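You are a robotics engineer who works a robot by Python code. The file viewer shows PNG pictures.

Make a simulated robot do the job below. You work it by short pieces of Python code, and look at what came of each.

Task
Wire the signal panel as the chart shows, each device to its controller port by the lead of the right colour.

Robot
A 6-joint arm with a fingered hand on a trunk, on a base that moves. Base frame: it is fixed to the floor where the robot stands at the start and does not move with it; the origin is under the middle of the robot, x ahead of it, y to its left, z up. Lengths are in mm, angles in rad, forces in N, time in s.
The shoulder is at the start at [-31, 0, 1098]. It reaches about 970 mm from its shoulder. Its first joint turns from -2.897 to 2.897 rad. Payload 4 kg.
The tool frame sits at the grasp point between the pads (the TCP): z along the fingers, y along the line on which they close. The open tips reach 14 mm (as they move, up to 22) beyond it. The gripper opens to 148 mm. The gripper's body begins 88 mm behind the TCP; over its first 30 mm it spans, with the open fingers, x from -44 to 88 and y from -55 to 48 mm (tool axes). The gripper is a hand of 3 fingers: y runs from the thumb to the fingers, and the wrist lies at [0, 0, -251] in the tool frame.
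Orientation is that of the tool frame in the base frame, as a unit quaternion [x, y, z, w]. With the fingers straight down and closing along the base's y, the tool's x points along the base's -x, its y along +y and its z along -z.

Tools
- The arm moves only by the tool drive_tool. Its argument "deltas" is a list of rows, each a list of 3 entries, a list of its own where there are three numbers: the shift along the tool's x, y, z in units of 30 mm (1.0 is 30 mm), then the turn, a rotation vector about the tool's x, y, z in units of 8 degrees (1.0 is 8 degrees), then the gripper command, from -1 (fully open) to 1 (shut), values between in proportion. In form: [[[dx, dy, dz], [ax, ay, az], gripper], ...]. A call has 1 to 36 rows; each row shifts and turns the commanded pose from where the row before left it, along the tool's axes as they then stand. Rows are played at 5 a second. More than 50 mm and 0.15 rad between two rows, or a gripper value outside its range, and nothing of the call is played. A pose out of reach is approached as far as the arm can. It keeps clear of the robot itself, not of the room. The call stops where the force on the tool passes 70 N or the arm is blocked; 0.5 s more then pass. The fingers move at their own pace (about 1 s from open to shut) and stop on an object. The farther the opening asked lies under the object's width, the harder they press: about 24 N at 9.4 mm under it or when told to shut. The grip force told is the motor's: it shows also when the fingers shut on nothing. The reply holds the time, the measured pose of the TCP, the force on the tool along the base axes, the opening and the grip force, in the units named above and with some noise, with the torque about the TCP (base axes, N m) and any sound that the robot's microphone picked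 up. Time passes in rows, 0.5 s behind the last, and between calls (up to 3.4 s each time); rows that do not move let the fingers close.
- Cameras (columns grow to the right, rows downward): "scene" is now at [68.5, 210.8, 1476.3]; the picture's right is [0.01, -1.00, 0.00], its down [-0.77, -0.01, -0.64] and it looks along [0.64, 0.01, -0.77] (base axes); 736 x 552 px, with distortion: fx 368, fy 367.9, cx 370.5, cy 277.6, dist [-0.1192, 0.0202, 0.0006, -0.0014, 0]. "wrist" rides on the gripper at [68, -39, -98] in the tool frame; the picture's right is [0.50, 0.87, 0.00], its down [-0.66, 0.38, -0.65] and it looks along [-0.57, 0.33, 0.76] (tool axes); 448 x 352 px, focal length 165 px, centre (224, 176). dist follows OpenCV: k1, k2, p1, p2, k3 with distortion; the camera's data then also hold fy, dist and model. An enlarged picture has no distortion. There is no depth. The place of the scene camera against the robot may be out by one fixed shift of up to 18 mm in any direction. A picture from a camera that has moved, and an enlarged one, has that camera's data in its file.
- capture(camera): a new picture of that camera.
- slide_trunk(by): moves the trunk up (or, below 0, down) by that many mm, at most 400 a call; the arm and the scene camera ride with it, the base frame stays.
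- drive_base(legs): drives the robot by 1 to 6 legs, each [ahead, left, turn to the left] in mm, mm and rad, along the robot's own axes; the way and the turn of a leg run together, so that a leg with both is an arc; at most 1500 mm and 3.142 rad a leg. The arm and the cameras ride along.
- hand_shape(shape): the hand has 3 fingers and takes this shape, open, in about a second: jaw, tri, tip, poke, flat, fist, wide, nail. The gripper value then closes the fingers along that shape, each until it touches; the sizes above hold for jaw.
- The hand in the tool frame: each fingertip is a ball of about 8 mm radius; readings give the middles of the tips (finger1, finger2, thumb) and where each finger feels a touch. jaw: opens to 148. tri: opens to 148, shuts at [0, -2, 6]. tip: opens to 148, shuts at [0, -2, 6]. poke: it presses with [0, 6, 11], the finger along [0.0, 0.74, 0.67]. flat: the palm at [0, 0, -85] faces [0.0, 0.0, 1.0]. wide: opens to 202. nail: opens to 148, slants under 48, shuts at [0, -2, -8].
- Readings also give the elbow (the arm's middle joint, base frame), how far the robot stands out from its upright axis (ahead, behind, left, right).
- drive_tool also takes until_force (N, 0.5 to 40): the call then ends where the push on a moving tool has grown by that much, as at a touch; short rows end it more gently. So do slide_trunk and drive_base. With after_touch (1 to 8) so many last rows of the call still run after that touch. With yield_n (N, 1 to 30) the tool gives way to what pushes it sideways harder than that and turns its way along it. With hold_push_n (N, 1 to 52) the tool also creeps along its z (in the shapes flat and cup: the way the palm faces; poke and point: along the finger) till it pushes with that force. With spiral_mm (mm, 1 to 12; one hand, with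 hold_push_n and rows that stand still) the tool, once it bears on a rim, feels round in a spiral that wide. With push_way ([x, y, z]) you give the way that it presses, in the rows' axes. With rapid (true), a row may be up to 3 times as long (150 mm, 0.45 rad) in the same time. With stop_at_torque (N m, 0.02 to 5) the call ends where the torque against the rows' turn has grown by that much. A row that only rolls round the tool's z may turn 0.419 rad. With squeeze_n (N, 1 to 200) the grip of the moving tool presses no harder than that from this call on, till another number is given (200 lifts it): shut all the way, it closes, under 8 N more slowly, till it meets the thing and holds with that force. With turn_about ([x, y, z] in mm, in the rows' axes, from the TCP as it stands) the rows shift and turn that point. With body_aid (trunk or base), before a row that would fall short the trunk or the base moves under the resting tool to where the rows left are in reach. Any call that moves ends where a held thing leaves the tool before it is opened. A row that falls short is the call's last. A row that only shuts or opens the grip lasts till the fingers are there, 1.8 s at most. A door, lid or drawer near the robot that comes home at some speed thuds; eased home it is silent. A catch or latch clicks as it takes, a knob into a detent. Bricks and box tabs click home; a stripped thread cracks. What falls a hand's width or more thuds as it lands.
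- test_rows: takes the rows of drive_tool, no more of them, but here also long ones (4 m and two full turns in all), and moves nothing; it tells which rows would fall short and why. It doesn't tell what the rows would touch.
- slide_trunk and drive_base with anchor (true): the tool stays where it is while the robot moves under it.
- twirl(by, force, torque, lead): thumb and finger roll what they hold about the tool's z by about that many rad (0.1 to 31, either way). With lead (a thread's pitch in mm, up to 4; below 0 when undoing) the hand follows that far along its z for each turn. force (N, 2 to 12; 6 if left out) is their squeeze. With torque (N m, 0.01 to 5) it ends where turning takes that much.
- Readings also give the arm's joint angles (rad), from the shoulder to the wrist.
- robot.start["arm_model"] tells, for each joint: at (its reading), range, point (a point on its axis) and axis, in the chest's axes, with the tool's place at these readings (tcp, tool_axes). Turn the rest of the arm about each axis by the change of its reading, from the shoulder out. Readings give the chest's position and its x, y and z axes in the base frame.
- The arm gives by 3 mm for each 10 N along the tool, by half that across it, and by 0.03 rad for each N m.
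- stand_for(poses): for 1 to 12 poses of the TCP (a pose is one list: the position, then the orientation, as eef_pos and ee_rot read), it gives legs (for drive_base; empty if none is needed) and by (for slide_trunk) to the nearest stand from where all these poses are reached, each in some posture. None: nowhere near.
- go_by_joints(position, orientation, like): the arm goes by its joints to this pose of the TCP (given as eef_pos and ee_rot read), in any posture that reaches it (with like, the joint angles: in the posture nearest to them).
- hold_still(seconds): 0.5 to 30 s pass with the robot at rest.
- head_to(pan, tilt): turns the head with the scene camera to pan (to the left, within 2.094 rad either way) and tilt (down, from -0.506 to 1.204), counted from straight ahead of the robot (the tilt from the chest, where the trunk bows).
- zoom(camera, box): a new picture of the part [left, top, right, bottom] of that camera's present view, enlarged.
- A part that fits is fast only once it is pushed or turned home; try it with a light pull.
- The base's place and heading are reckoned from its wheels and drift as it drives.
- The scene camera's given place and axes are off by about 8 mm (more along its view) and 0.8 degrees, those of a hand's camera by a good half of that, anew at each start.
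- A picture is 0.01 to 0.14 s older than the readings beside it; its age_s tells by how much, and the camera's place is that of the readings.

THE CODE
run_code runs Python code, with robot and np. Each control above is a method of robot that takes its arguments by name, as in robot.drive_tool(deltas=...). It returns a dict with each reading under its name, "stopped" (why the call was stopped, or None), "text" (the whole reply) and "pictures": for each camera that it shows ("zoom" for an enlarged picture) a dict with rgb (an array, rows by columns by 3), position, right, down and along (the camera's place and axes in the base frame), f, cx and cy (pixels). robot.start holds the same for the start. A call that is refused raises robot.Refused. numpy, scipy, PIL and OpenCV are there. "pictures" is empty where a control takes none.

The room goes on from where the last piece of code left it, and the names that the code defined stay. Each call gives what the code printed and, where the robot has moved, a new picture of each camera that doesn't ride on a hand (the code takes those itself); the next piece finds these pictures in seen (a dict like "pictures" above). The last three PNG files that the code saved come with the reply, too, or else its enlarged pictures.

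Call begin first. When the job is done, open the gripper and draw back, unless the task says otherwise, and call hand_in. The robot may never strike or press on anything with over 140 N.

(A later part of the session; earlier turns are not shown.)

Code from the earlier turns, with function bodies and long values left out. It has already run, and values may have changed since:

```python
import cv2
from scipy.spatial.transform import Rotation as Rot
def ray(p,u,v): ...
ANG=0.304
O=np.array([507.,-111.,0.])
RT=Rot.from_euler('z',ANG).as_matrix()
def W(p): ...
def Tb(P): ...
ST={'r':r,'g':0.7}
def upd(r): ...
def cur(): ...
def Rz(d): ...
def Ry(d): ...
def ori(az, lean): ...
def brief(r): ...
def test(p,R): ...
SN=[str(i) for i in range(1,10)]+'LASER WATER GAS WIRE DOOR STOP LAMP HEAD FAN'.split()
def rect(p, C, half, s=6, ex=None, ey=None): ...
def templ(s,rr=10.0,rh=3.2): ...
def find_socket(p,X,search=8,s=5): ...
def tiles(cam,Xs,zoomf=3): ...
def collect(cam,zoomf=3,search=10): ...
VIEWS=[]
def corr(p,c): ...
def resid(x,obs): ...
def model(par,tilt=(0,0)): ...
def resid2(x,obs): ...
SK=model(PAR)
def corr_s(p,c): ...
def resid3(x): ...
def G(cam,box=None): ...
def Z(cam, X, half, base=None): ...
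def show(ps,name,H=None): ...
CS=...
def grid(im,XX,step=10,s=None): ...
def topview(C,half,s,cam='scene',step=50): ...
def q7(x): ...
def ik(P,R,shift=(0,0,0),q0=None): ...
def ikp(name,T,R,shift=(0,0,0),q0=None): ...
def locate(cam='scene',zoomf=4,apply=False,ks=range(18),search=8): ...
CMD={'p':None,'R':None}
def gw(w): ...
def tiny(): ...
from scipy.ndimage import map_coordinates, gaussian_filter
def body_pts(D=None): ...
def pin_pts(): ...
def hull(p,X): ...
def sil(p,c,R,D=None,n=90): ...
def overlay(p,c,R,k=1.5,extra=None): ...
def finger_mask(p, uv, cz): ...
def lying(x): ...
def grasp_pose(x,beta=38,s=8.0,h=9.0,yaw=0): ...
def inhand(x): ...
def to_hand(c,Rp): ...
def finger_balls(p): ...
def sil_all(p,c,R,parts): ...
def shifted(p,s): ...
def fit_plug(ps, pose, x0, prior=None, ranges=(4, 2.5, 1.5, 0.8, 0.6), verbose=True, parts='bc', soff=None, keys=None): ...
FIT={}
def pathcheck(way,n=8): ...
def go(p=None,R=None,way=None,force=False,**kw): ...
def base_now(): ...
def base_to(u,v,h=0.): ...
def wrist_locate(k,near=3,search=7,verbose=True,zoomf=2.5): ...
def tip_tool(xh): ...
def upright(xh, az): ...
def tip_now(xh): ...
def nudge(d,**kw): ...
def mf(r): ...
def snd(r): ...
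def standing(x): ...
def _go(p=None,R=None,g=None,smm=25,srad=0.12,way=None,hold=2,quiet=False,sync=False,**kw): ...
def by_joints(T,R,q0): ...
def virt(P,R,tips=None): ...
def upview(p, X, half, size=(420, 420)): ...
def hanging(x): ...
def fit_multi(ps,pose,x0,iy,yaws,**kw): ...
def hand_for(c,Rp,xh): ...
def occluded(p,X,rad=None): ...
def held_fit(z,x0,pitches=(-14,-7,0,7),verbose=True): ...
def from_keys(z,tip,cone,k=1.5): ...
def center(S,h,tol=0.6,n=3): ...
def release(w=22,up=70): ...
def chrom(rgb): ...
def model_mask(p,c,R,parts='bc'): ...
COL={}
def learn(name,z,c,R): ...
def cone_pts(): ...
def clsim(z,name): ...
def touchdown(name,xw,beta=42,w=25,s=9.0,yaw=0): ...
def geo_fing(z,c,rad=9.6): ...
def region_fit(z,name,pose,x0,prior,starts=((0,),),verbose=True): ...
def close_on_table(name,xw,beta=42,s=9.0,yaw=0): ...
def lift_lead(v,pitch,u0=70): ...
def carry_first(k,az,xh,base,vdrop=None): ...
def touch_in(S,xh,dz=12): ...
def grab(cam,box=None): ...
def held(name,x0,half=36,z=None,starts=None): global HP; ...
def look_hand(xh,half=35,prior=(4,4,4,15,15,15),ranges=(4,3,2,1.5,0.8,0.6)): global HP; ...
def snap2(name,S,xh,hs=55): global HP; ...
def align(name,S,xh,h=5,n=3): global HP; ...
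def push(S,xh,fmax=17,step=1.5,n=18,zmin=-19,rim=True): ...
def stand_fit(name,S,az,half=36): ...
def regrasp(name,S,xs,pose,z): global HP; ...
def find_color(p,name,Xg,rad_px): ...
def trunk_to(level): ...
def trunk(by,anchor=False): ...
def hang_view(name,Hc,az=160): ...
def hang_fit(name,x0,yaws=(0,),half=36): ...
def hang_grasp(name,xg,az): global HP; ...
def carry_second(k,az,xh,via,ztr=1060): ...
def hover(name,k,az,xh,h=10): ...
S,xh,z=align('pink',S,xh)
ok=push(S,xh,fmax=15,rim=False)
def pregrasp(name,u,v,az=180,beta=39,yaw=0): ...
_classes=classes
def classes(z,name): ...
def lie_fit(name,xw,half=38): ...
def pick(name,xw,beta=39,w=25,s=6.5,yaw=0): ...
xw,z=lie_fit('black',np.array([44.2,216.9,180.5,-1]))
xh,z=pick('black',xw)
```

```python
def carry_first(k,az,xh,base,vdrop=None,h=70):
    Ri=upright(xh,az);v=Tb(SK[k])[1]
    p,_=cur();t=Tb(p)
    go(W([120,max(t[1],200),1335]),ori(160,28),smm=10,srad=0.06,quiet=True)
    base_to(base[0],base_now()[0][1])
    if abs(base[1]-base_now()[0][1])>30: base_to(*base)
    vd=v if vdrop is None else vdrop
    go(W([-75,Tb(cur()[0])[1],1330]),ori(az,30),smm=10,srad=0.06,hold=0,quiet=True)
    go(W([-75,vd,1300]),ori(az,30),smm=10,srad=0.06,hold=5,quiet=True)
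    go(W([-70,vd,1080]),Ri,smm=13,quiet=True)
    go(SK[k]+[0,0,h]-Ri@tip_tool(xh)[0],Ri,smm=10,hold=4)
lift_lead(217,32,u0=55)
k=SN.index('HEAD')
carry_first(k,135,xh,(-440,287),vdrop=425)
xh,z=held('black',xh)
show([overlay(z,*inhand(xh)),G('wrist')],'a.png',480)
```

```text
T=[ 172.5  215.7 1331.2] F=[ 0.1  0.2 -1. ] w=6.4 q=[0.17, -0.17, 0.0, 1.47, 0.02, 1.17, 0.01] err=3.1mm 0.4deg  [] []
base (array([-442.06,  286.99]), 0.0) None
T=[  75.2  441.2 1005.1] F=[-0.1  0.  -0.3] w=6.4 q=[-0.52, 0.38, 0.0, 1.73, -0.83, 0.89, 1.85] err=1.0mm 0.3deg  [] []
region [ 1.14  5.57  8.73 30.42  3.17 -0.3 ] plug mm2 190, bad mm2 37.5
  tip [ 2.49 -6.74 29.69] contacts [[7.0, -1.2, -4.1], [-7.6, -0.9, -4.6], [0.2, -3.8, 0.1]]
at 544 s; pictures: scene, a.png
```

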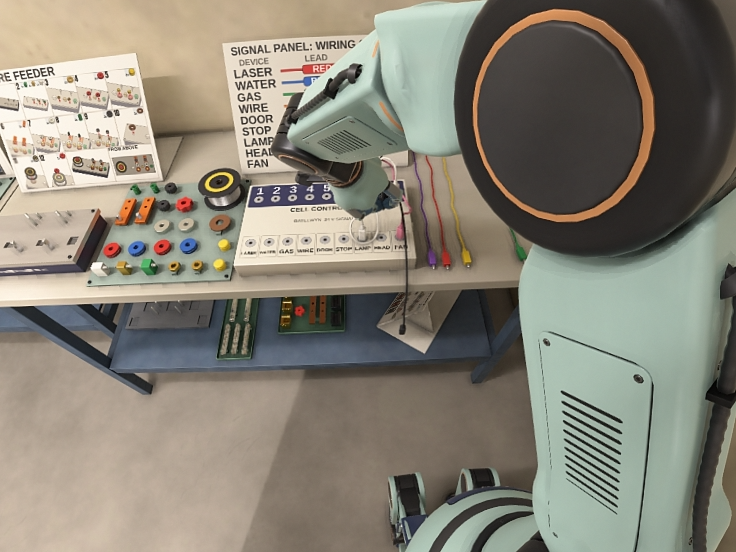

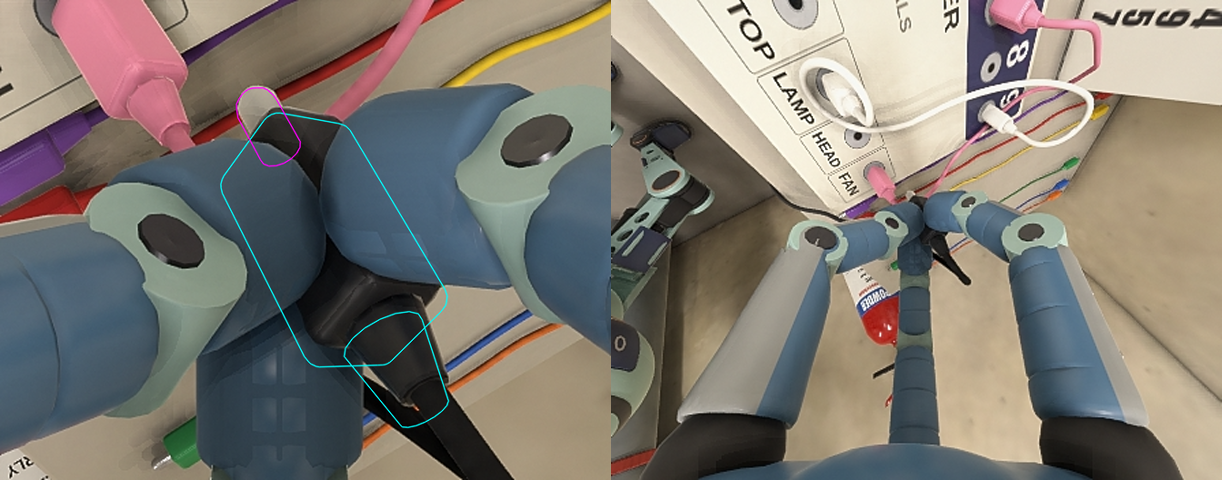

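```python
xs_=from_keys(z,(257,104),(428,394),k=480/352)
HP=(z['tcp'],z['Rt'])
xh=fit_plug([z],inhand,xs_[1],prior=(0.7,2,2,5,1.5,1.5),ranges=(1,0.8,0.6),parts='bcp');print(tip_tool(xh)[0])
o1=overlay(z,*inhand(xh))
_held=held
def held(name,x0,half=36,z=None,starts=None):
    global HP
    if name!='black': return _held(name,x0,half,z,starts)
    HP=cur()
    if z is None: z=Z('wrist',inhand(x0)[0],half)
    HP=(z['tcp'],z['Rt']);best=None
    for d in [(0,0,0,0),(0,1.5,0,0),(0,0,0,-4),(0,2,-1,-3),(0,-1,1,3)]:
        x=fit_plug([z],inhand,np.array(x0)+np.r_[d,0,0],prior=(0.5,2,2,5,1.5,1.5),ranges=(1.2,0.8,0.6),parts='bcp',verbose=False)
        sc=FIT['inl']*FIT['n']
        if best is None or sc>best[0]: best=(sc,x,FIT['n'])
    print('edge',best,'tip',tip_tool(best[1])[0]);return best[1],z
S,xh=hover('black',k,135,xh,h=10)
zw=Z('wrist',S+[0,0,14],40);HP=(zw['tcp'],zw['Rt'])
show([o1,overlay(zw,*inhand(xh),extra=S)],'a.png',480)
```

```text
1 len 47.3 [ 1.    5.47 12.16 28.33  0.    0.  ] tip [ 1.   -6.08 33.59]
0 len 48.1 [ 0.    5.98 14.16 28.33  0.    0.  ] tip [ 0.   -5.58 35.59]
-1 len 48.9 [-1.    6.48 16.16 28.33  0.    0.  ] tip [-1.   -5.07 37.59]
-2 len 49.6 [-2.    6.99 18.16 28.33  0.    0.  ] tip [-2.   -4.56 39.59]
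fit [ 0.03  6.34 13.   29.62  1.04 -0.46] pts [51] inl 0.96 med 0.07
[ 0.47 -5.69 34.16]
sockets ['8'] shift [-3.2   2.21  0.  ] yaw -0.0 mrad rms 0.00
edge (49.0, array([ 0.06,  6.33, 12.91, 29.65,  1.04, -0.36]), 50) tip [ 0.5  -5.71 34.07]
sockets ['8', 'STOP'] shift [-2.47  0.48 -1.53] yaw 2.4 mrad rms 0.05
at 548 s; pictures: scene, a.png
```

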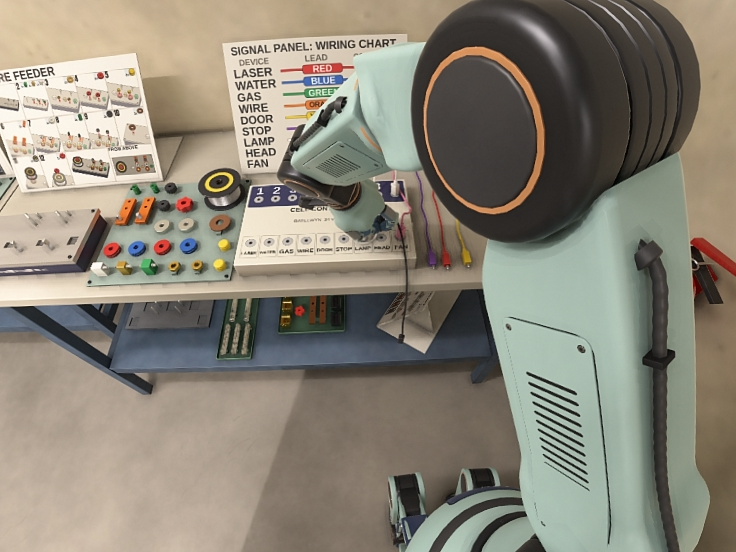

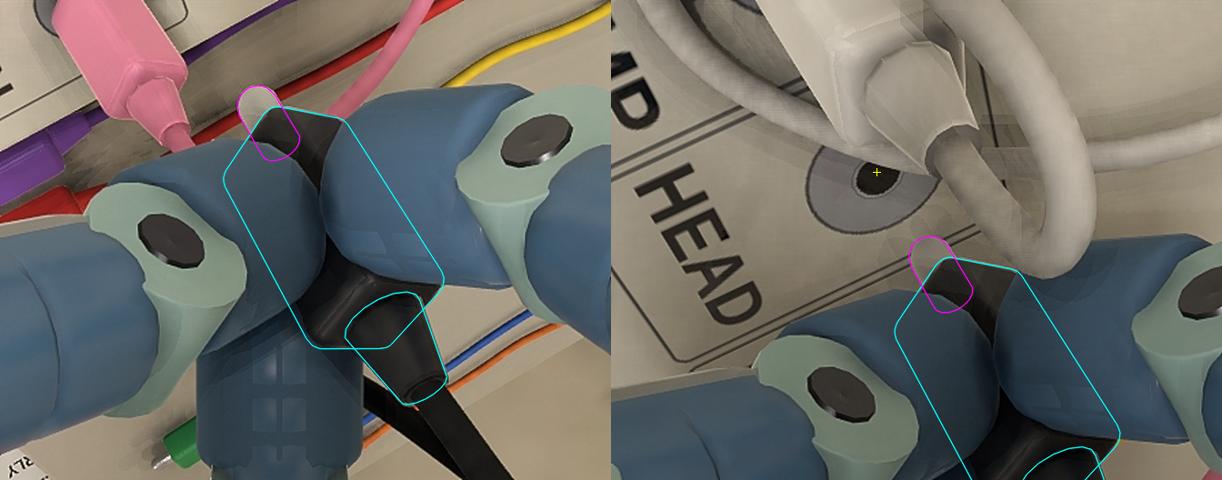

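```python
def find_hole(z,S,search=5,s=6):
    # dark dot on a grey ring, small template
    im,XX=rect(z,S,search+6,s);g=cv2.cvtColor(im,cv2.COLOR_RGB2GRAY).astype(np.float32)
    t,m,n=templ(s);kk=int(4.8*s);t=t[n-kk:n+kk+1,n-kk:n+kk+1]
    res=cv2.matchTemplate(g,t,cv2.TM_CCOEFF_NORMED);j,i=np.unravel_index(res.argmax(),res.shape)
    return XX[j+kk,i+kk],float(res[j,i])
def align(name,S,xh,h=5,n=3,refit=True):
    global HP
    for i in range(n):
        upd(robot.hold_still(seconds=0.5))
        HP=cur();z=Z('wrist',inhand(xh)[0]+[0,0,-10],46)
        if i==0 and refit: xh,_=held(name,xh,z=z)
        HP=(z['tcp'],z['Rt'])
        X,sc=find_hole(z,S)
        if sc>0.7: S=X
        else: print('socket not seen',sc)
        d=S+[0,0,h]-(HP[0]+HP[1]@tip_tool(xh)[0]);print('  corr',RT.T@d,'score %.2f'%sc)
        if sc<=0.7 and i: break
        if np.linalg.norm(d[:2])<0.8 and abs(d[2])<2: break
        nudge(d*(1 if i==0 else 0.7),smm=4,hold=2,quiet=True)
    return S,xh,z
S,xh,z=align('black',S,xh,h=14,refit=False)
nudge([0,0,-12.5],smm=3,hold=2)
r=nudge(RT@np.array([-1,9.,0]),smm=1.5,hold=3);r=nudge(RT@np.array([1,-9.,0]),smm=1.5,hold=3)
t=touch_in(S,xh,dz=8)
snap2('black',S,xh)
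```

```text
corr [-0.7  -3.08 -2.36] score 0.81
  corr [-0.71  0.51  1.16] score 0.81
  corr [ 0.59 -0.6  -0.92] score 0.83
T=[ 70.  442.3 934.9] F=[-0.2  0.2 -0.4] w=6.4 q=[-0.5, 0.49, 0.0, 1.74, -0.83, 0.82, 1.88] err=1.0mm 0.2deg  [] []
T=[ 69.7 450.6 935.6] F=[-0.2  0.  -0.5] w=6.4 q=[-0.52, 0.5, 0.0, 1.72, -0.83, 0.83, 1.89] err=1.8mm 0.2deg  [] []
T=[ 70.9 442.6 936. ] F=[-0.2  0.3 -0. ] w=6.4 q=[-0.5, 0.49, 0.0, 1.74, -0.83, 0.82, 1.88] err=2.3mm 0.2deg  [] []
touch at [-1.42  0.81 -1.19] [0.7, 1.4, -0.7] True
at 559 s; pictures: scene, a.png
```

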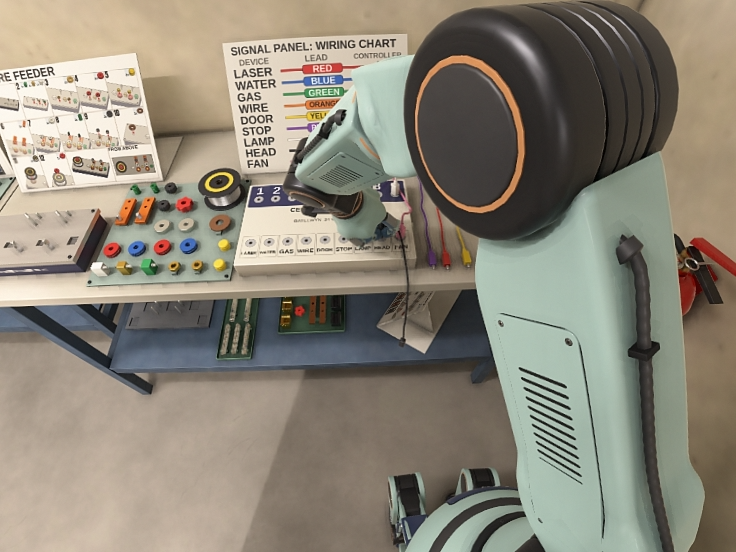

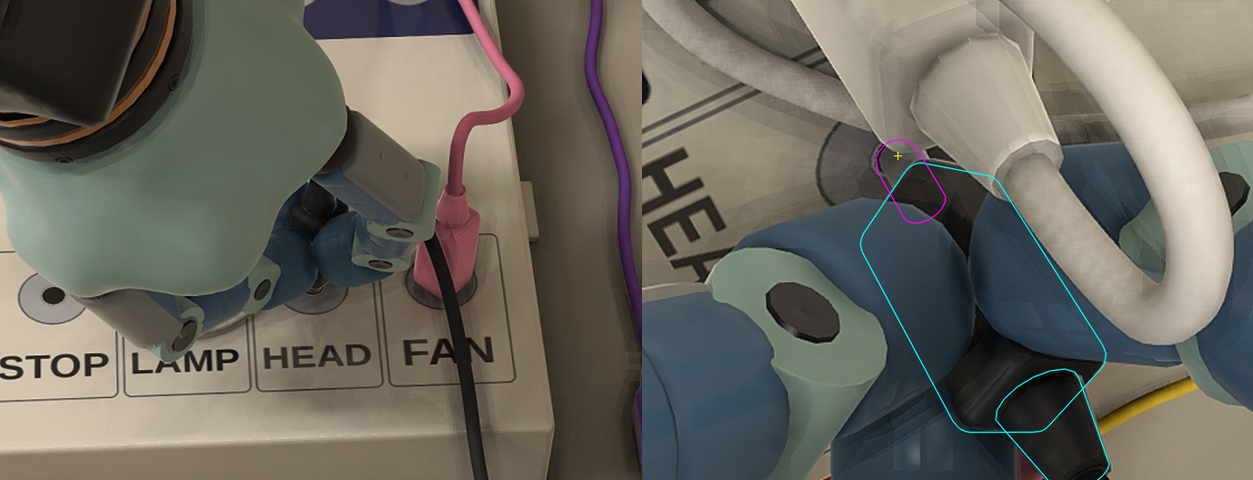

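```python
go(hold=3,squeeze_n=18,quiet=True)
ok=push(S,xh,fmax=14,rim=False)
snap2('black',S,xh)
```

```text
T=[ 70.  443.8 924. ] F=[-0.1  1.5  8.9] w=7.4 q=[-0.51, 0.52, 0.0, 1.75, -0.86, 0.8, 1.91] err=4.0mm 0.3deg  ['heard: snap'] []
-1.7:2 -2.1:4 -3.5:6 -5.1:7 -5.4:9 -5.1:10 -9.0:11 -9.2:9* -10.4:11 -10.7:13 | tip [ -1.7   3.5 -10.7] F [-0.6  1.5 13.2] [[12.4, 6.5, 4.7], [-10.5, 7.4, 5.4], [-0.5, -2.3, 4.1]] SNAP
at 571 s; pictures: scene, a.png
```

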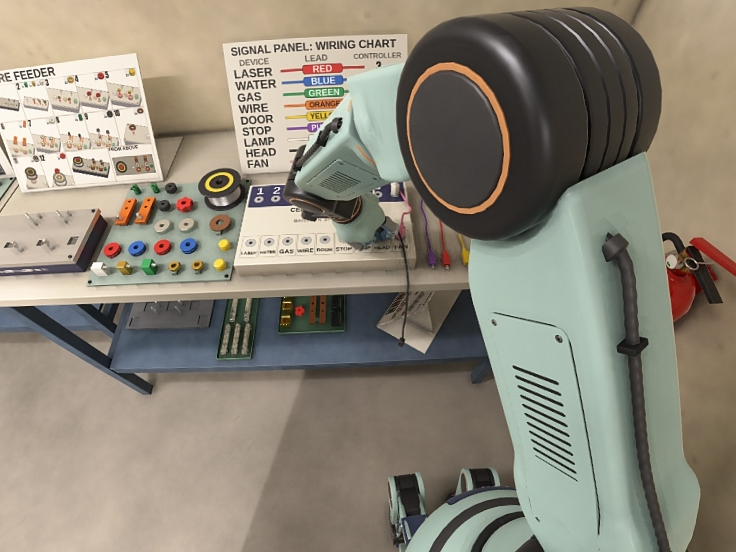

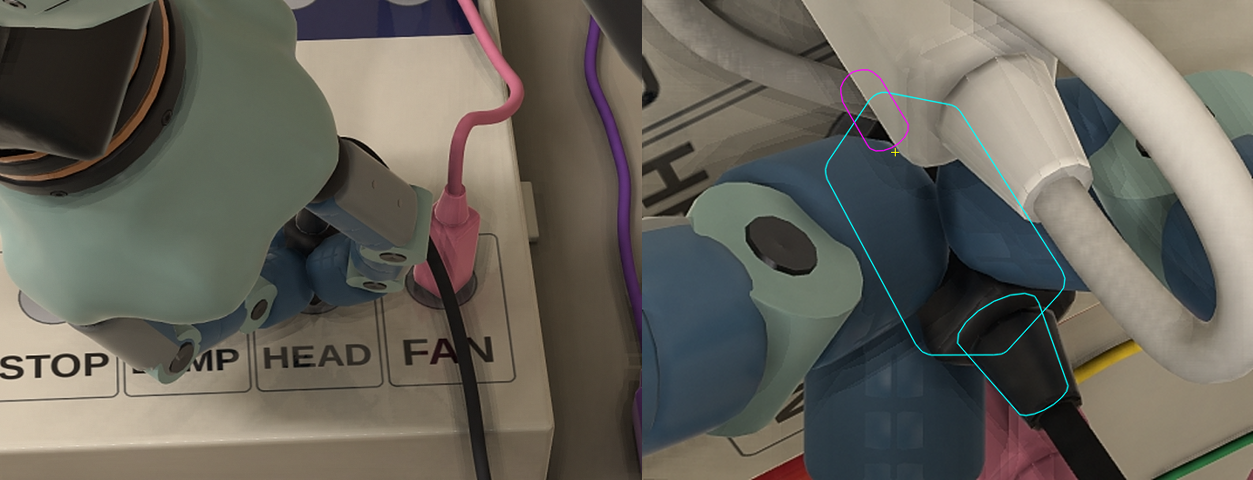

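```python
def release(w=23,up=85):
    F=mf(ST['r'])
    nudge([0,0,max(0,F[2])*0.3],hold=3,quiet=True)
    R=CMD['R']
    r=nudge([0,0,3],g=gw(w),hold=4,quiet=True);print('opened',mf(r).round(1),r['grip_width'],r.get('touch'))
    r=nudge(-R[:,2]*4+[0,0,24],smm=4,hold=0,until_force=3.5,quiet=True)
    if not r['stopped']: r=nudge(-R[:,2]*up*0.15+[0,0,up*0.85],smm=8,hold=0,until_force=3.5,quiet=True)
    if r['stopped']: print('SNAG',r['wrist_force'],r.get('touch'))
    return r
r=release()
if not r['stopped']:
    go(W([-100,470,1080]),ori(155,25),smm=15,g=gw(60),quiet=True)
    upd(robot.head_to(pan=-0.1,tilt=1.15));upd(robot.hold_still(seconds=0.5))
    Hg=W([-25,385,630]);zh=Z('scene',Hg,110)
    show([zh,G('wrist')],'a.png',440)
```

```text
opened [ 0.  -0.1  0.2] 23.7 None
at 583 s; pictures: scene, a.png
```

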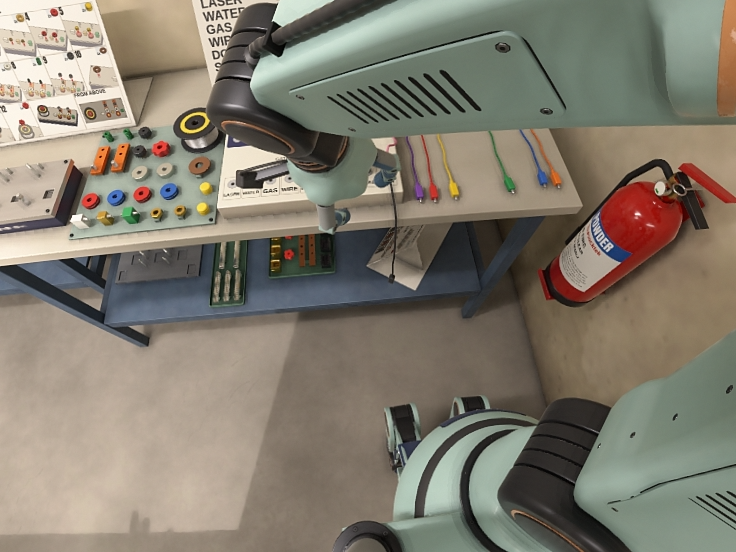

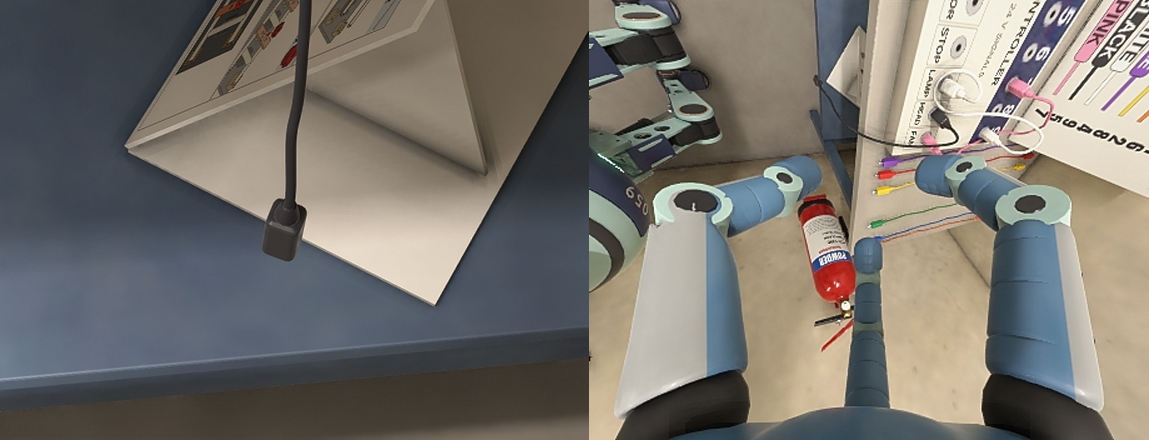

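```python
uv=np.array([284,230])*550/440
o,d=ray(zh,*uv);Hc=o+d*(625-o[2])/d[2];print(Tb(Hc))
t=Tb(Hc)
go(W([-100,t[1]+15,1040]),ori(150,25),quiet=True);trunk(-200)
R_=ori(150,25)
go(W([-100,t[1]+20,740]),R_,quiet=True)
go(Hc-R_@np.array([0,5,70]),R_,hold=3)
def hang_fit(name,x0,yaws=(0,),half=36):
    upd(robot.hold_still(seconds=0.5))
    z=Z('wrist',W(x0[:3]),half)
    x=region_fit(z,name,hanging,x0,(6,6,6,8,8,40),starts=[(0,0,0,0,0,a) for a in yaws],verbose=False)
    x=fit_plug([z],hanging,x,prior=(3,3,3,6,6,10),ranges=(1.5,1,0.6,0.5),parts='bc')
    return x,z
xg,z=hang_fit('black',np.r_[Tb(Hc),0,0,150],(-30,-10,10,30),50)
show([clsim(z,'black'),overlay(z,*hanging(xg))],'a.png',440)
```

```text
[-26.58 388.53 625.  ]
trunk [-48.0, 269.0] [-100.15  403.69  840.  ] None
T=[-55.7 405.8 685.9] F=[ 0.2 -0.1 -0.3] w=59.9 q=[-0.52, 0.22, 0.0, 2.32, -1.3, 0.51, 2.23] err=0.6mm 0.2deg  [] []
fit [-32.13 384.94 628.95   4.74   0.43 156.4 ] pts [93] inl 1.00 med 0.05
at 591 s; pictures: scene, a.png
```

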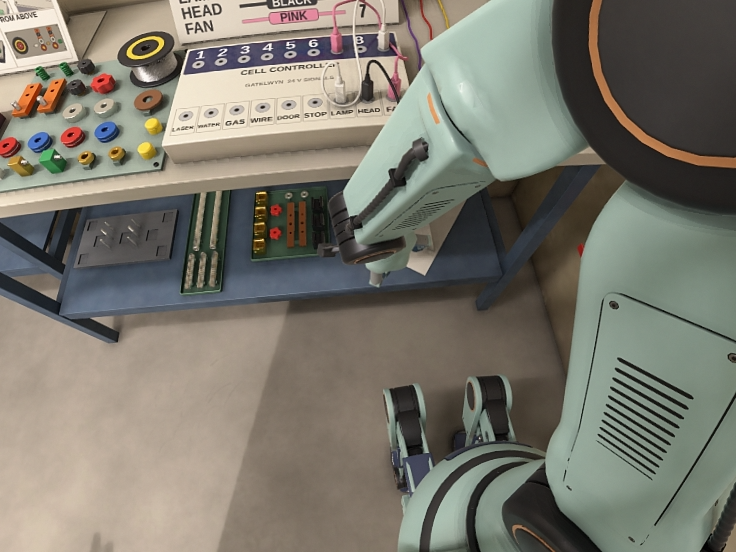

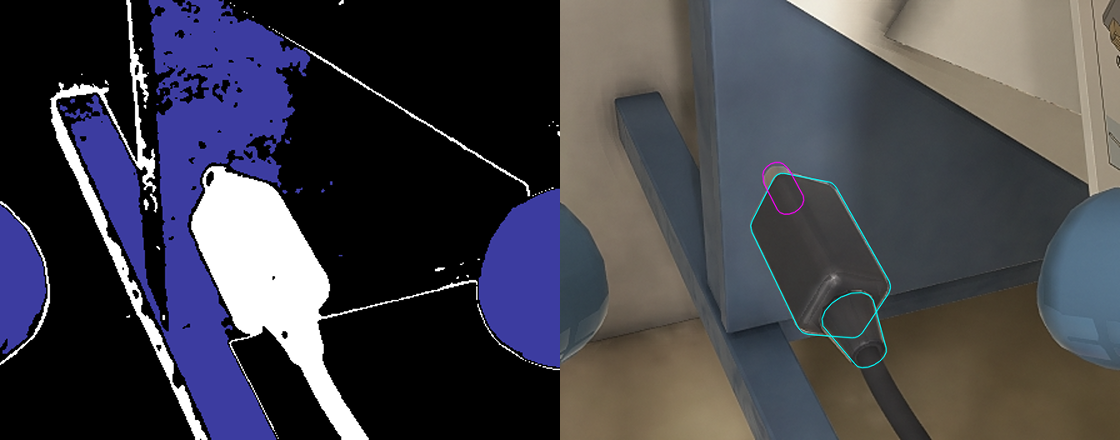

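```python
def held(name,x0,half=36,z=None,starts=None):
    global HP
    if name!='black': return _held(name,x0,half,z,starts)
    HP=cur()
    if z is None: z=Z('wrist',inhand(x0)[0],half)
    HP=(z['tcp'],z['Rt']);best=None
    for dy in (-1,0.5,2):
      for dz in (-1.5,0.5):
        for dp in (-4,0,3):
            x=fit_plug([z],inhand,np.array(x0)+np.r_[0,dy,dz,dp,0,0],prior=(0.5,2,2,5,1.5,1.5),ranges=(1.2,0.8,0.6),parts='bcp',verbose=False)
            sc=FIT['inl']*FIT['n']
            if best is None or sc>best[0]: best=(sc,x,FIT['n'])
    print('edge',best,'tip',tip_tool(best[1])[0]);return best[1],z
xh=hang_grasp('black',xg,156)
```

```text
fit [-30.66 384.43 624.49   3.79   0.12 151.22] pts [93] inl 1.00 med 0.03
  in hand [ 0.83 -0.87 14.78]
fit [-30.74 387.31 625.58   3.97  -0.96 150.21] pts [94] inl 0.98 med 0.05
  in hand [ 1.5   1.85 11.82]
[[13.2, 6.4, 4.1], [-11.2, 5.5, 4.7], [0.6, -8.9, 3.6]] [[8.0, 5.7, 4.8], [-6.3, 4.7, 5.3], [-0.3, -3.9, 5.8]]
edge (53.0, array([-0.66,  3.35, 11.62, 18.04, -0.59,  0.54]), 56) tip [-0.91 -4.19 34.77]
at 602 s; pictures: scene, a.png
```

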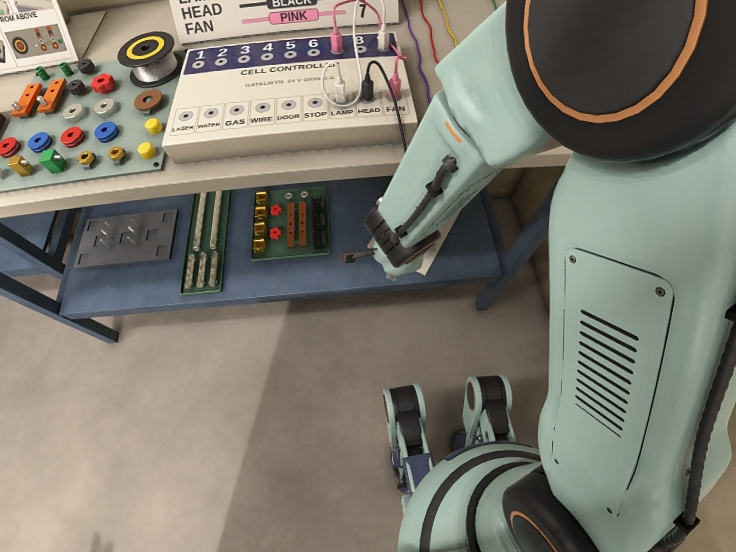

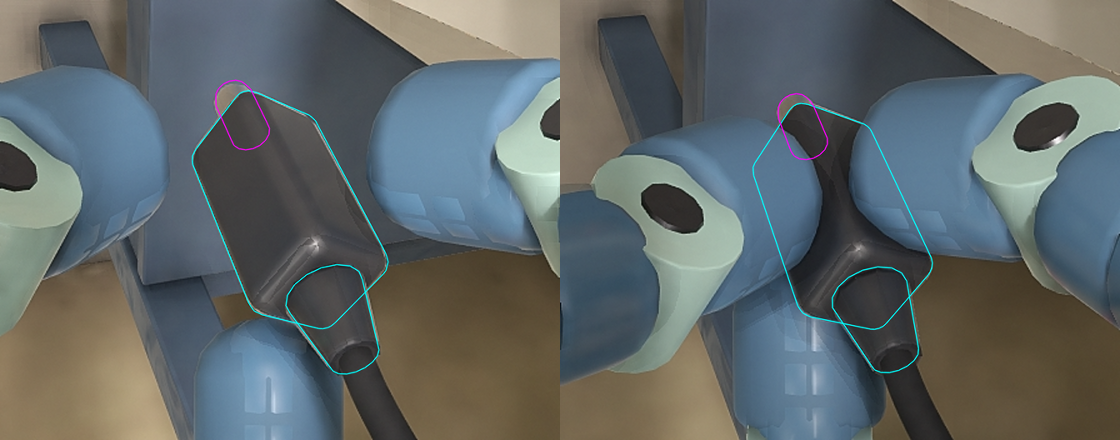

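```python
def lift_second(v,ztr=1080):
    p,R=cur();t=Tb(p)
    go(W([-85,t[1],t[2]+70]),ori(155,25),smm=12,quiet=True,hold=0)
    go(W([-90,v,ztr-200]),ori(150,25),smm=14,quiet=True)
    trunk(200)
def over_port(k,az,xh,ztr=1090,h=60):
    Ri=upright(xh,az);P=SK[k]-Ri@tip_tool(xh)[0];P2=P.copy();P2[2]=ztr
    go(P2,Ri,smm=10,srad=0.08,quiet=True)
    go(P+[0,0,h],Ri,smm=10,hold=3)
k=SN.index('5')
lift_second(400)
base_to(-335,290)
go(W([130,425,1100]),ori(110,18),smm=12,srad=0.08)
base_to(-335,390)
over_port(k,55,xh)
upd(robot.head_to(pan=-0.1,tilt=1.1))
xh,z=held('black',xh+[0,1,0,-1,0,0])
show([overlay(z,*inhand(xh)),G('wrist')],'a.png',480)
```

```text
trunk [-248.0, 69.0] [ -90.53  399.62 1079.5 ] None
base (array([-327.69,  288.42]), 0.006000000000000005) None
T=[ 130.2  425.2 1100.3] F=[-0.1  0.3 -0.3] w=11.0 q=[-0.45, 0.24, 0.0, 1.55, -0.41, 1.26, 1.81] err=0.4mm 0.3deg  [] []
base (array([-339.86,  389.28]), 0.008000000000000007) None
T=[209.5 552.4 995.9] F=[ 0.3 -0.1 -0.4] w=10.9 q=[-0.36, 0.77, 0.0, 0.92, -0.24, 1.56, 2.58] err=0.8mm 0.3deg  [] []
edge (45.0, array([-0.26,  4.14, 10.79, 14.45, -0.03,  1.37]), 48) tip [-0.27 -1.93 34.37]
at 624 s; pictures: scene, a.png
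```

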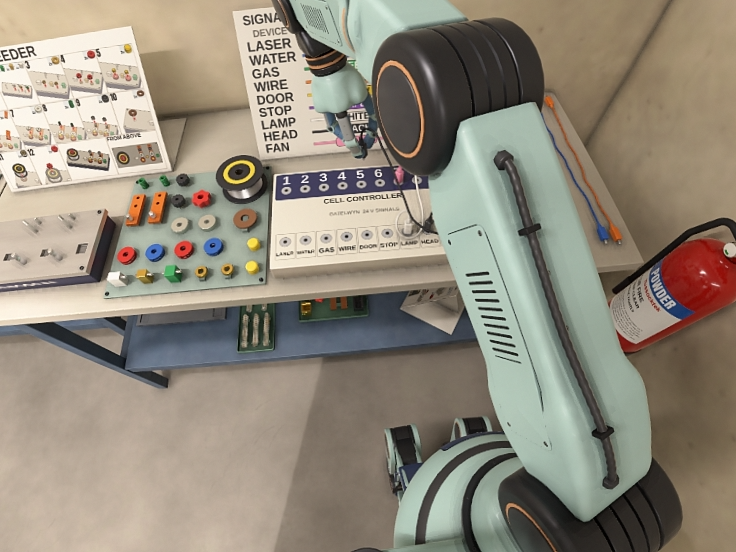

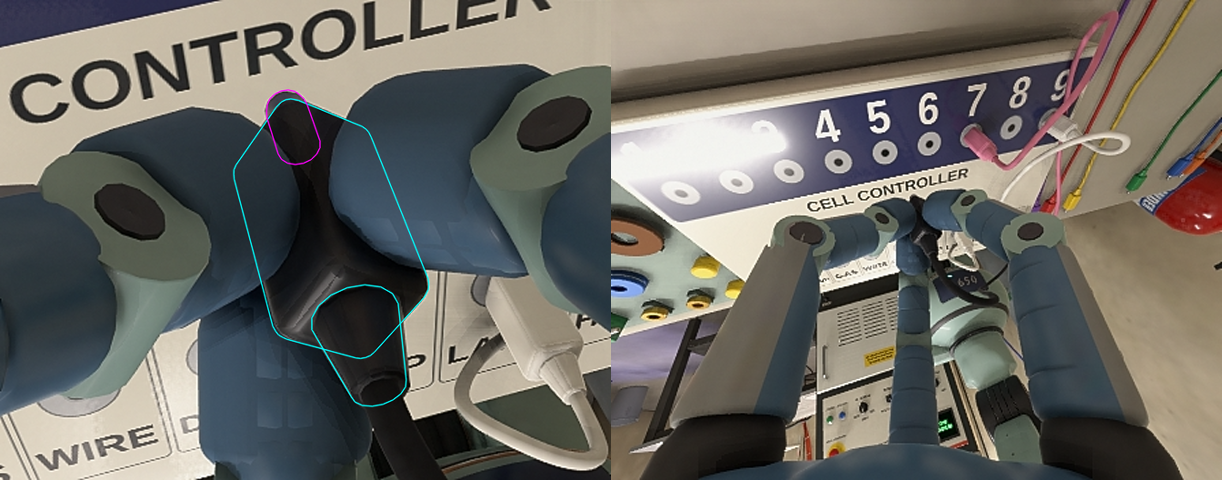

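```python
S,xh=hover('black',k,55,xh,h=10)
S,xh,z=align('black',S,xh,refit=False)
t=touch_in(S,xh)
snap2('black',S,xh)
```

```text
sockets ['2', '3', '4', '5', '6', '8'] shift [0.48 2.79 0.26] yaw 10.7 mrad rms 0.17
edge (51.0, array([-0.02,  3.99, 10.42, 14.26, -0.27,  1.82]), 52) tip [-0.14 -2.01 34.02]
sockets ['2', '5', '6', '8', 'GAS'] shift [ 1.81  3.1  -0.81] yaw 8.4 mrad rms 0.30
  corr [-2.02  1.68 -8.98] score 0.98
  corr [-0.19 -0.05 -0.54] score 0.94
touch at [-1.91  0.67 -2.72] [-0.1, -0.5, -0.1] True
at 633 s; pictures: scene, a.png
```

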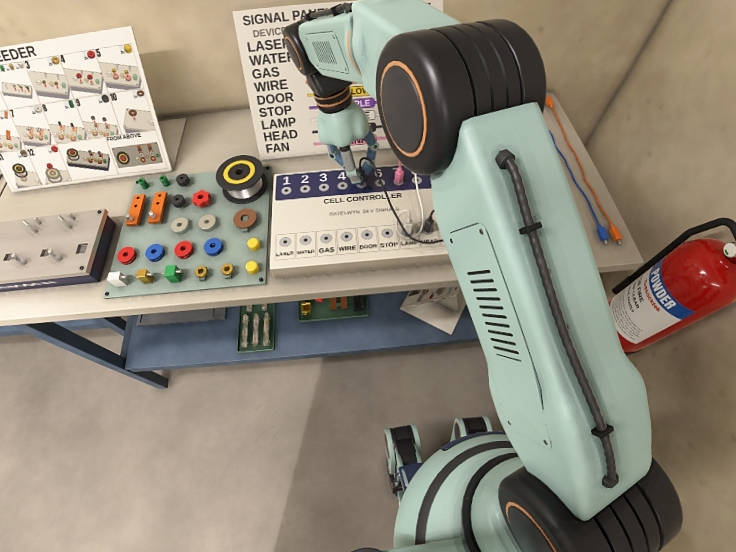

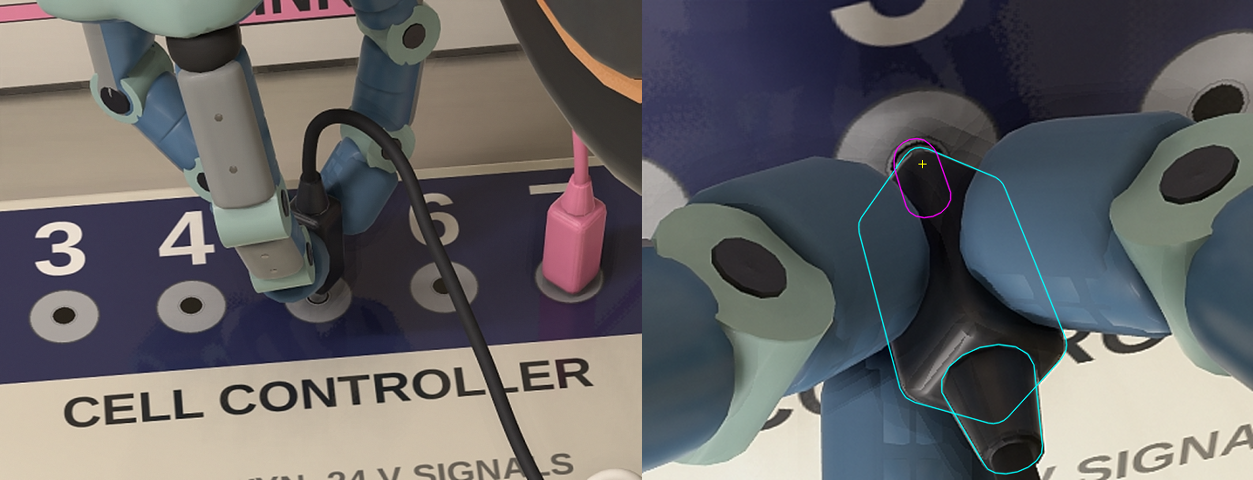

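```python
def finish(name,S,xh,view=(140,480,920)):
    go(hold=2,squeeze_n=18,quiet=True)
    ok=push(S,xh,fmax=14.5,rim=False)
    if not ok: snap2(name,S,xh);return False
    r=release()
    return not r['stopped']
def overview(C=(140,500,920),half=190):
    b,_=base_now()
    t=Tb(cur()[0]);go(W([t[0]-30,t[1],1130]),quiet=True,hold=0)
    go(W([b[0]+360,b[1]-200,1180]),ori(170,5),smm=22,quiet=True);upd(robot.hold_still(seconds=0.5))
    show([Z('scene',W(C),half)],'a.png')
if finish('black',S,xh): overview()
```

```text
T=[207.3 558.7 922.6] F=[-0.8  0.2  9.4] w=11.7 q=[-0.35, 0.79, 0.0, 1.09, -0.21, 1.32, 2.61] err=3.0mm 0.1deg  ['heard: snap'] []
-3.0:2 -4.2:5 -4.9:6 -4.9:8 -6.5:10 -7.0:10 -10.2:9 -12.4:9* -12.8:13 | tip [ -2.5   2.9 -12.8] F [-1.3 -0.6 12.7] [[11.7, 6.5, 3.5], [-11.1, 4.8, 3.6], [0.1, -8.3, 4.5]] SNAP
opened [0.  0.1 0.4] 22.2 None
at 662 s; pictures: scene, a.png
```

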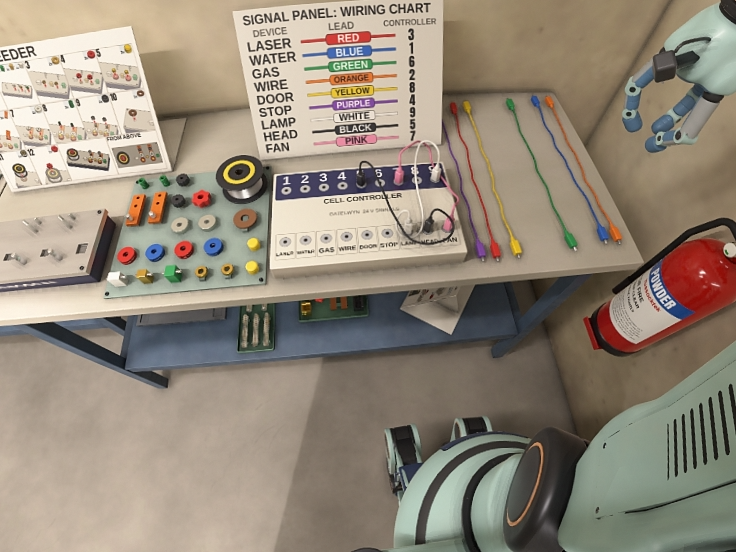

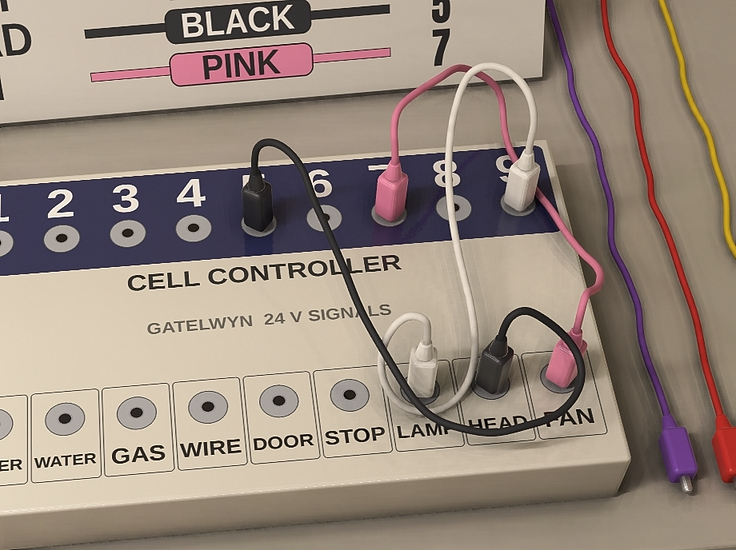

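```python
def pregrasp(name,u,v,az=180,beta=39,yaw=0):
    x=np.array([u,v,az,0.]);Pg,Rg=grasp_pose(x,beta,yaw=yaw)
    go(Pg-60*Rg[:,2]+[0,0,70],Rg,g=gw(50),quiet=True)
    go(Pg-34*Rg[:,2],smm=12,hold=4,quiet=True)
    z=Z('wrist',lying(x)[0],38)
    if name not in COL:
        x=fit_plug([z],lying,x,prior=(5,5,10,2),ranges=(5,3,2,1.5,1,0.6))
        learn(name,z,*lying(x))
    x=region_fit(z,name,lying,x,(6,6,10,1.5),verbose=False)
    x=fit_plug([z],lying,x,prior=(2,2,4,1),ranges=(0.8,0.5))
    return x,z
base_to(-290,290)
xy,z=pregrasp('yellow',44,254)
show([G('wrist'),overlay(z,*lying(xy))],'a.png',440)
```

```text
base (array([-291.66,  290.  ]), 0.007000000000000006) None
fit [ 23.97 246.52 172.18 -27.26] pts [96] inl 0.66 med 0.21
colour yellow [ 0.19 -1.35  4.92] [0.01 0.25 0.14]
fit [ 35.02 256.32 178.06 -13.13] pts [95] inl 0.84 med 0.10
at 669 s; pictures: scene, a.png
```

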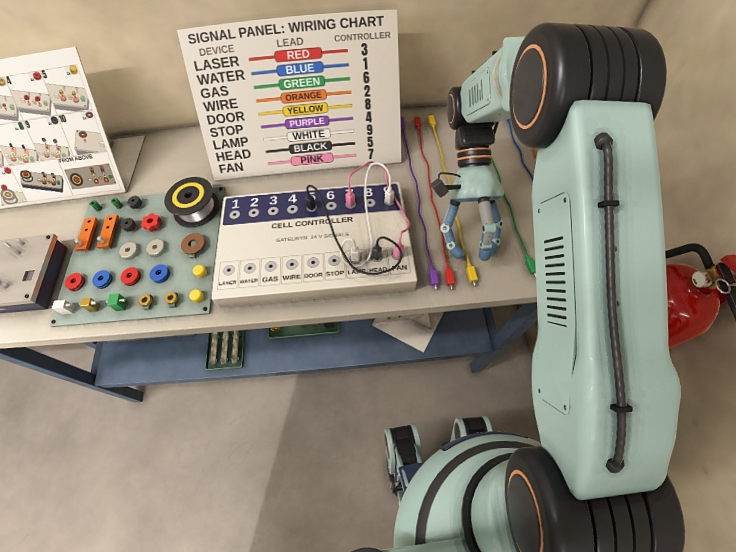

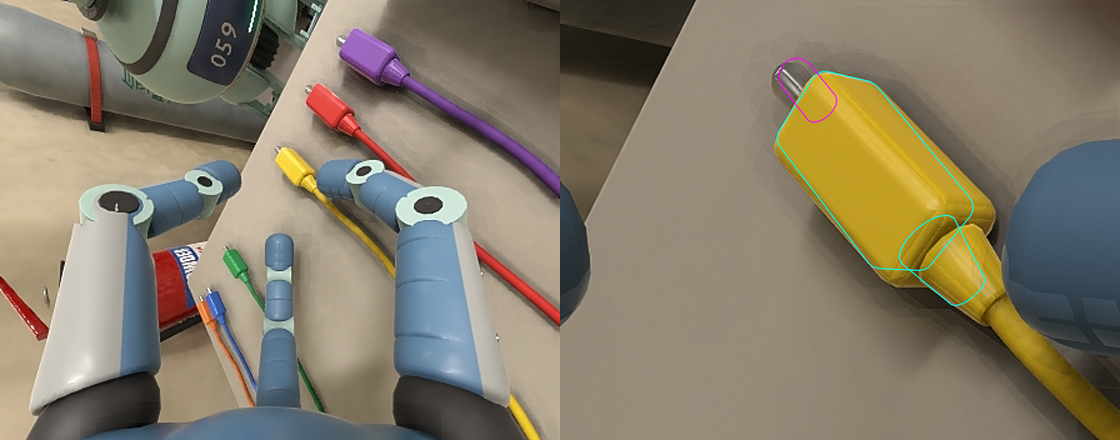

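```python
PC=np.array([140,547,902.3])
_ref=np.zeros((int(2*125*3)+1,int(2*190*3)+1,3),np.uint8)
for t in VIEWS[7][1]:
    im,_=rect(corr_s(t,CS),W(PC),(190,125),3);m=cv2.erode((im.sum(-1)>0).astype(np.uint8),np.ones((5,5),np.uint8))>0;_ref[m]=im[m]
REF=cv2.cvtColor(_ref,cv2.COLOR_RGB2GRAY)
SKT=Tb(SK)
def reloc(apply=True):
    global O,ANG,RT,SK
    z=Z('scene',W(PC),230);im,_=rect(z,W(PC),(190,125),3);g=cv2.cvtColor(im,cv2.COLOR_RGB2GRAY);A=[];B=[];h=30;s=42
    for j in range(h+s+10,REF.shape[0]-h-s,35):
        for i in range(h+s+10,REF.shape[1]-h-s,35):
            t=REF[j-h:j+h+1,i-h:i+h+1]
            if t.std()<18 or t.min()==0: continue
            res=cv2.matchTemplate(g[j-h-s:j+h+s+1,i-h-s:i+h+s+1],t,cv2.TM_CCOEFF_NORMED);b,a=np.unravel_index(res.argmax(),res.shape)
            if res[b,a]>0.8: A.append([-(j-375)/3,-(i-570)/3]);B.append([-(j+b-s-375)/3,-(i+a-s-570)/3])
    A=np.array(A,np.float32);B=np.array(B,np.float32)
    if len(A)<8: print('reloc: too few',len(A));return
    M,inl=cv2.estimateAffinePartial2D(A,B,ransacReprojThreshold=0.8);ok=inl[:,0]>0
    a=np.arctan2(M[1,0],M[0,0]);Rm=np.array([[np.cos(a),-np.sin(a)],[np.sin(a),np.cos(a)]]);t=(B[ok]-A[ok]@Rm.T).mean(0)
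    print('reloc',t,'%.1f mrad'%(a*1000),ok.sum(),len(A))
    if apply and ok.sum()>=8:
        C=W(PC+np.r_[t,0]);ANG+=a;RT=Rot.from_euler('z',ANG).as_matrix();O=C-RT@PC;O[2]=0;SK=np.array([W(s) for s in SKT])
reloc()
w=G('wrist');ch=chrom(w['rgb'])
for n,(i,j) in dict(purple=(365,55),red=(327,104),green=(236,262),blue=(213,303),orange=(205,313)).items():
    i,j=int(i*0.8),int(j*0.8);COL[n]=ch[j,i].copy();print(n,COL[n])
def pregrasp(name,u,v,az=180,beta=39,yaw=0,move=True):
    x=np.array([u,v,az,0.]);Pg,Rg=grasp_pose(x,beta,yaw=yaw)
    if move:
        go(Pg-60*Rg[:,2]+[0,0,70],Rg,g=gw(50),quiet=True)
        go(Pg-34*Rg[:,2],smm=12,hold=4,quiet=True)
    z=Z('wrist',lying(x)[0],42)
    x=region_fit(z,name,lying,x,(6,6,10,0.3),starts=[(a,b,0,0) for a in(-5,5) for b in(-5,5)])
    x=fit_plug([z],lying,x,prior=(2,2,4,0.7),ranges=(0.8,0.5))
    return x,z
xy,z=pregrasp('yellow',44,254,move=False)
show([overlay(z,*lying(xy))],'a.png',440)
```

```text
reloc [-0.71  3.57] 10.3 mrad 256 272
purple [0.4  0.59 5.06]
red [ 1.05 -0.09  4.89]
green [-0.82 -0.56  4.65]
blue [-0.27  0.39  5.09]
orange [ 0.47 -0.46  5.11]
region [ 43.7  259.57 182.08  -0.21] plug mm2 526, bad mm2 37.4
fit [ 43.5  259.54 180.82  -0.46] pts [93] inl 1.00 med 0.04
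at 669 s; pictures: a.png
```

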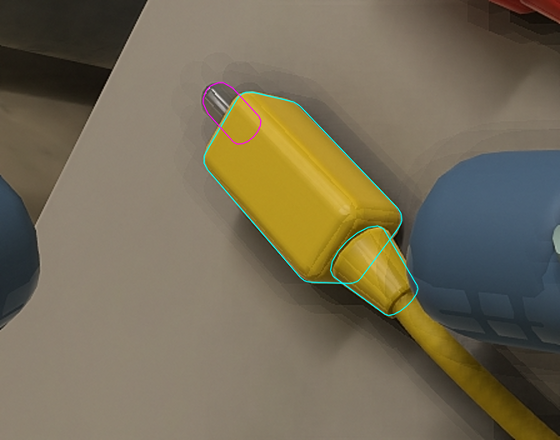

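```python
xh,z=pick('yellow',xy)
def put_down(dv,du,daz):
    p=CMD['p']+RT@np.array([du,dv,-15]);R=Rz(daz)@CMD['R']
    go(p,R,smm=8,srad=0.05,quiet=True)
    nudge([0,0,-18],smm=1.5,until_force=3,hold=0,quiet=True)
    nudge([0,0,1.5],g=gw(28),hold=4,quiet=True)
    nudge(-CMD['R'][:,2]*25+[0,0,25],smm=8,quiet=True)
put_down(-62,6,8)
xr,z=pregrasp('red',40,304,yaw=-15)
zp=Z('wrist',W([43,333,867]),42)
xp=region_fit(zp,'purple',lying,[43,333,180,0],(6,6,10,0.3),starts=[(a,b,0,0) for a in(-5,5) for b in(-5,5)])
show([overlay(z,*lying(xr)),overlay(zp,*lying(xp))],'b.png',440)
```

```text
fit [ 42.94 258.43 179.37  -0.51] pts [80] inl 0.99 med 0.11
  corr [1.29 0.48 0.  ]
tips [array([ 50.9, 274.9, 868.2]), array([ 51.5, 245.1, 868.3]), array([ 34.6, 260.4, 886. ])] [[16.9, 15.4, 11.1], [-17.7, 15.1, 11.0], None]
[-0.38  0.07  2.15] [[12.0, 5.8, 4.8], [-13.4, 6.5, 5.8], [0.2, -7.0, 5.0]] [[7.4, 6.1, 5.9], [-7.0, 5.6, 4.9], [-0.1, -1.7, 7.5]]
[[12.0, 5.8, 4.8], [-11.6, 6.1, 4.7], [0.4, -5.3, 4.4]] [[6.4, 5.7, 4.2], [-6.4, 5.5, 4.3], [-0.4, -0.3, 7.3]]
region [ 0.09  4.07 11.04 32.04 -1.44  0.05] plug mm2 240, bad mm2 17.5
  tip [-0.53 -8.85 31.67] contacts [[6.5, -1.7, -7.2], [-6.3, -1.8, -6.7], [-0.1, -5.1, -1.2]]
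region [ 41.86 302.53 179.29  -0.26] plug mm2 499, bad mm2 26.6
fit [ 40.74 302.23 178.57  -1.46] pts [95] inl 1.00 med 0.05
region [ 44.68 331.7  180.63  -0.22] plug mm2 495, bad mm2 19.4
at 694 s; pictures: scene, a.png, b.png
```

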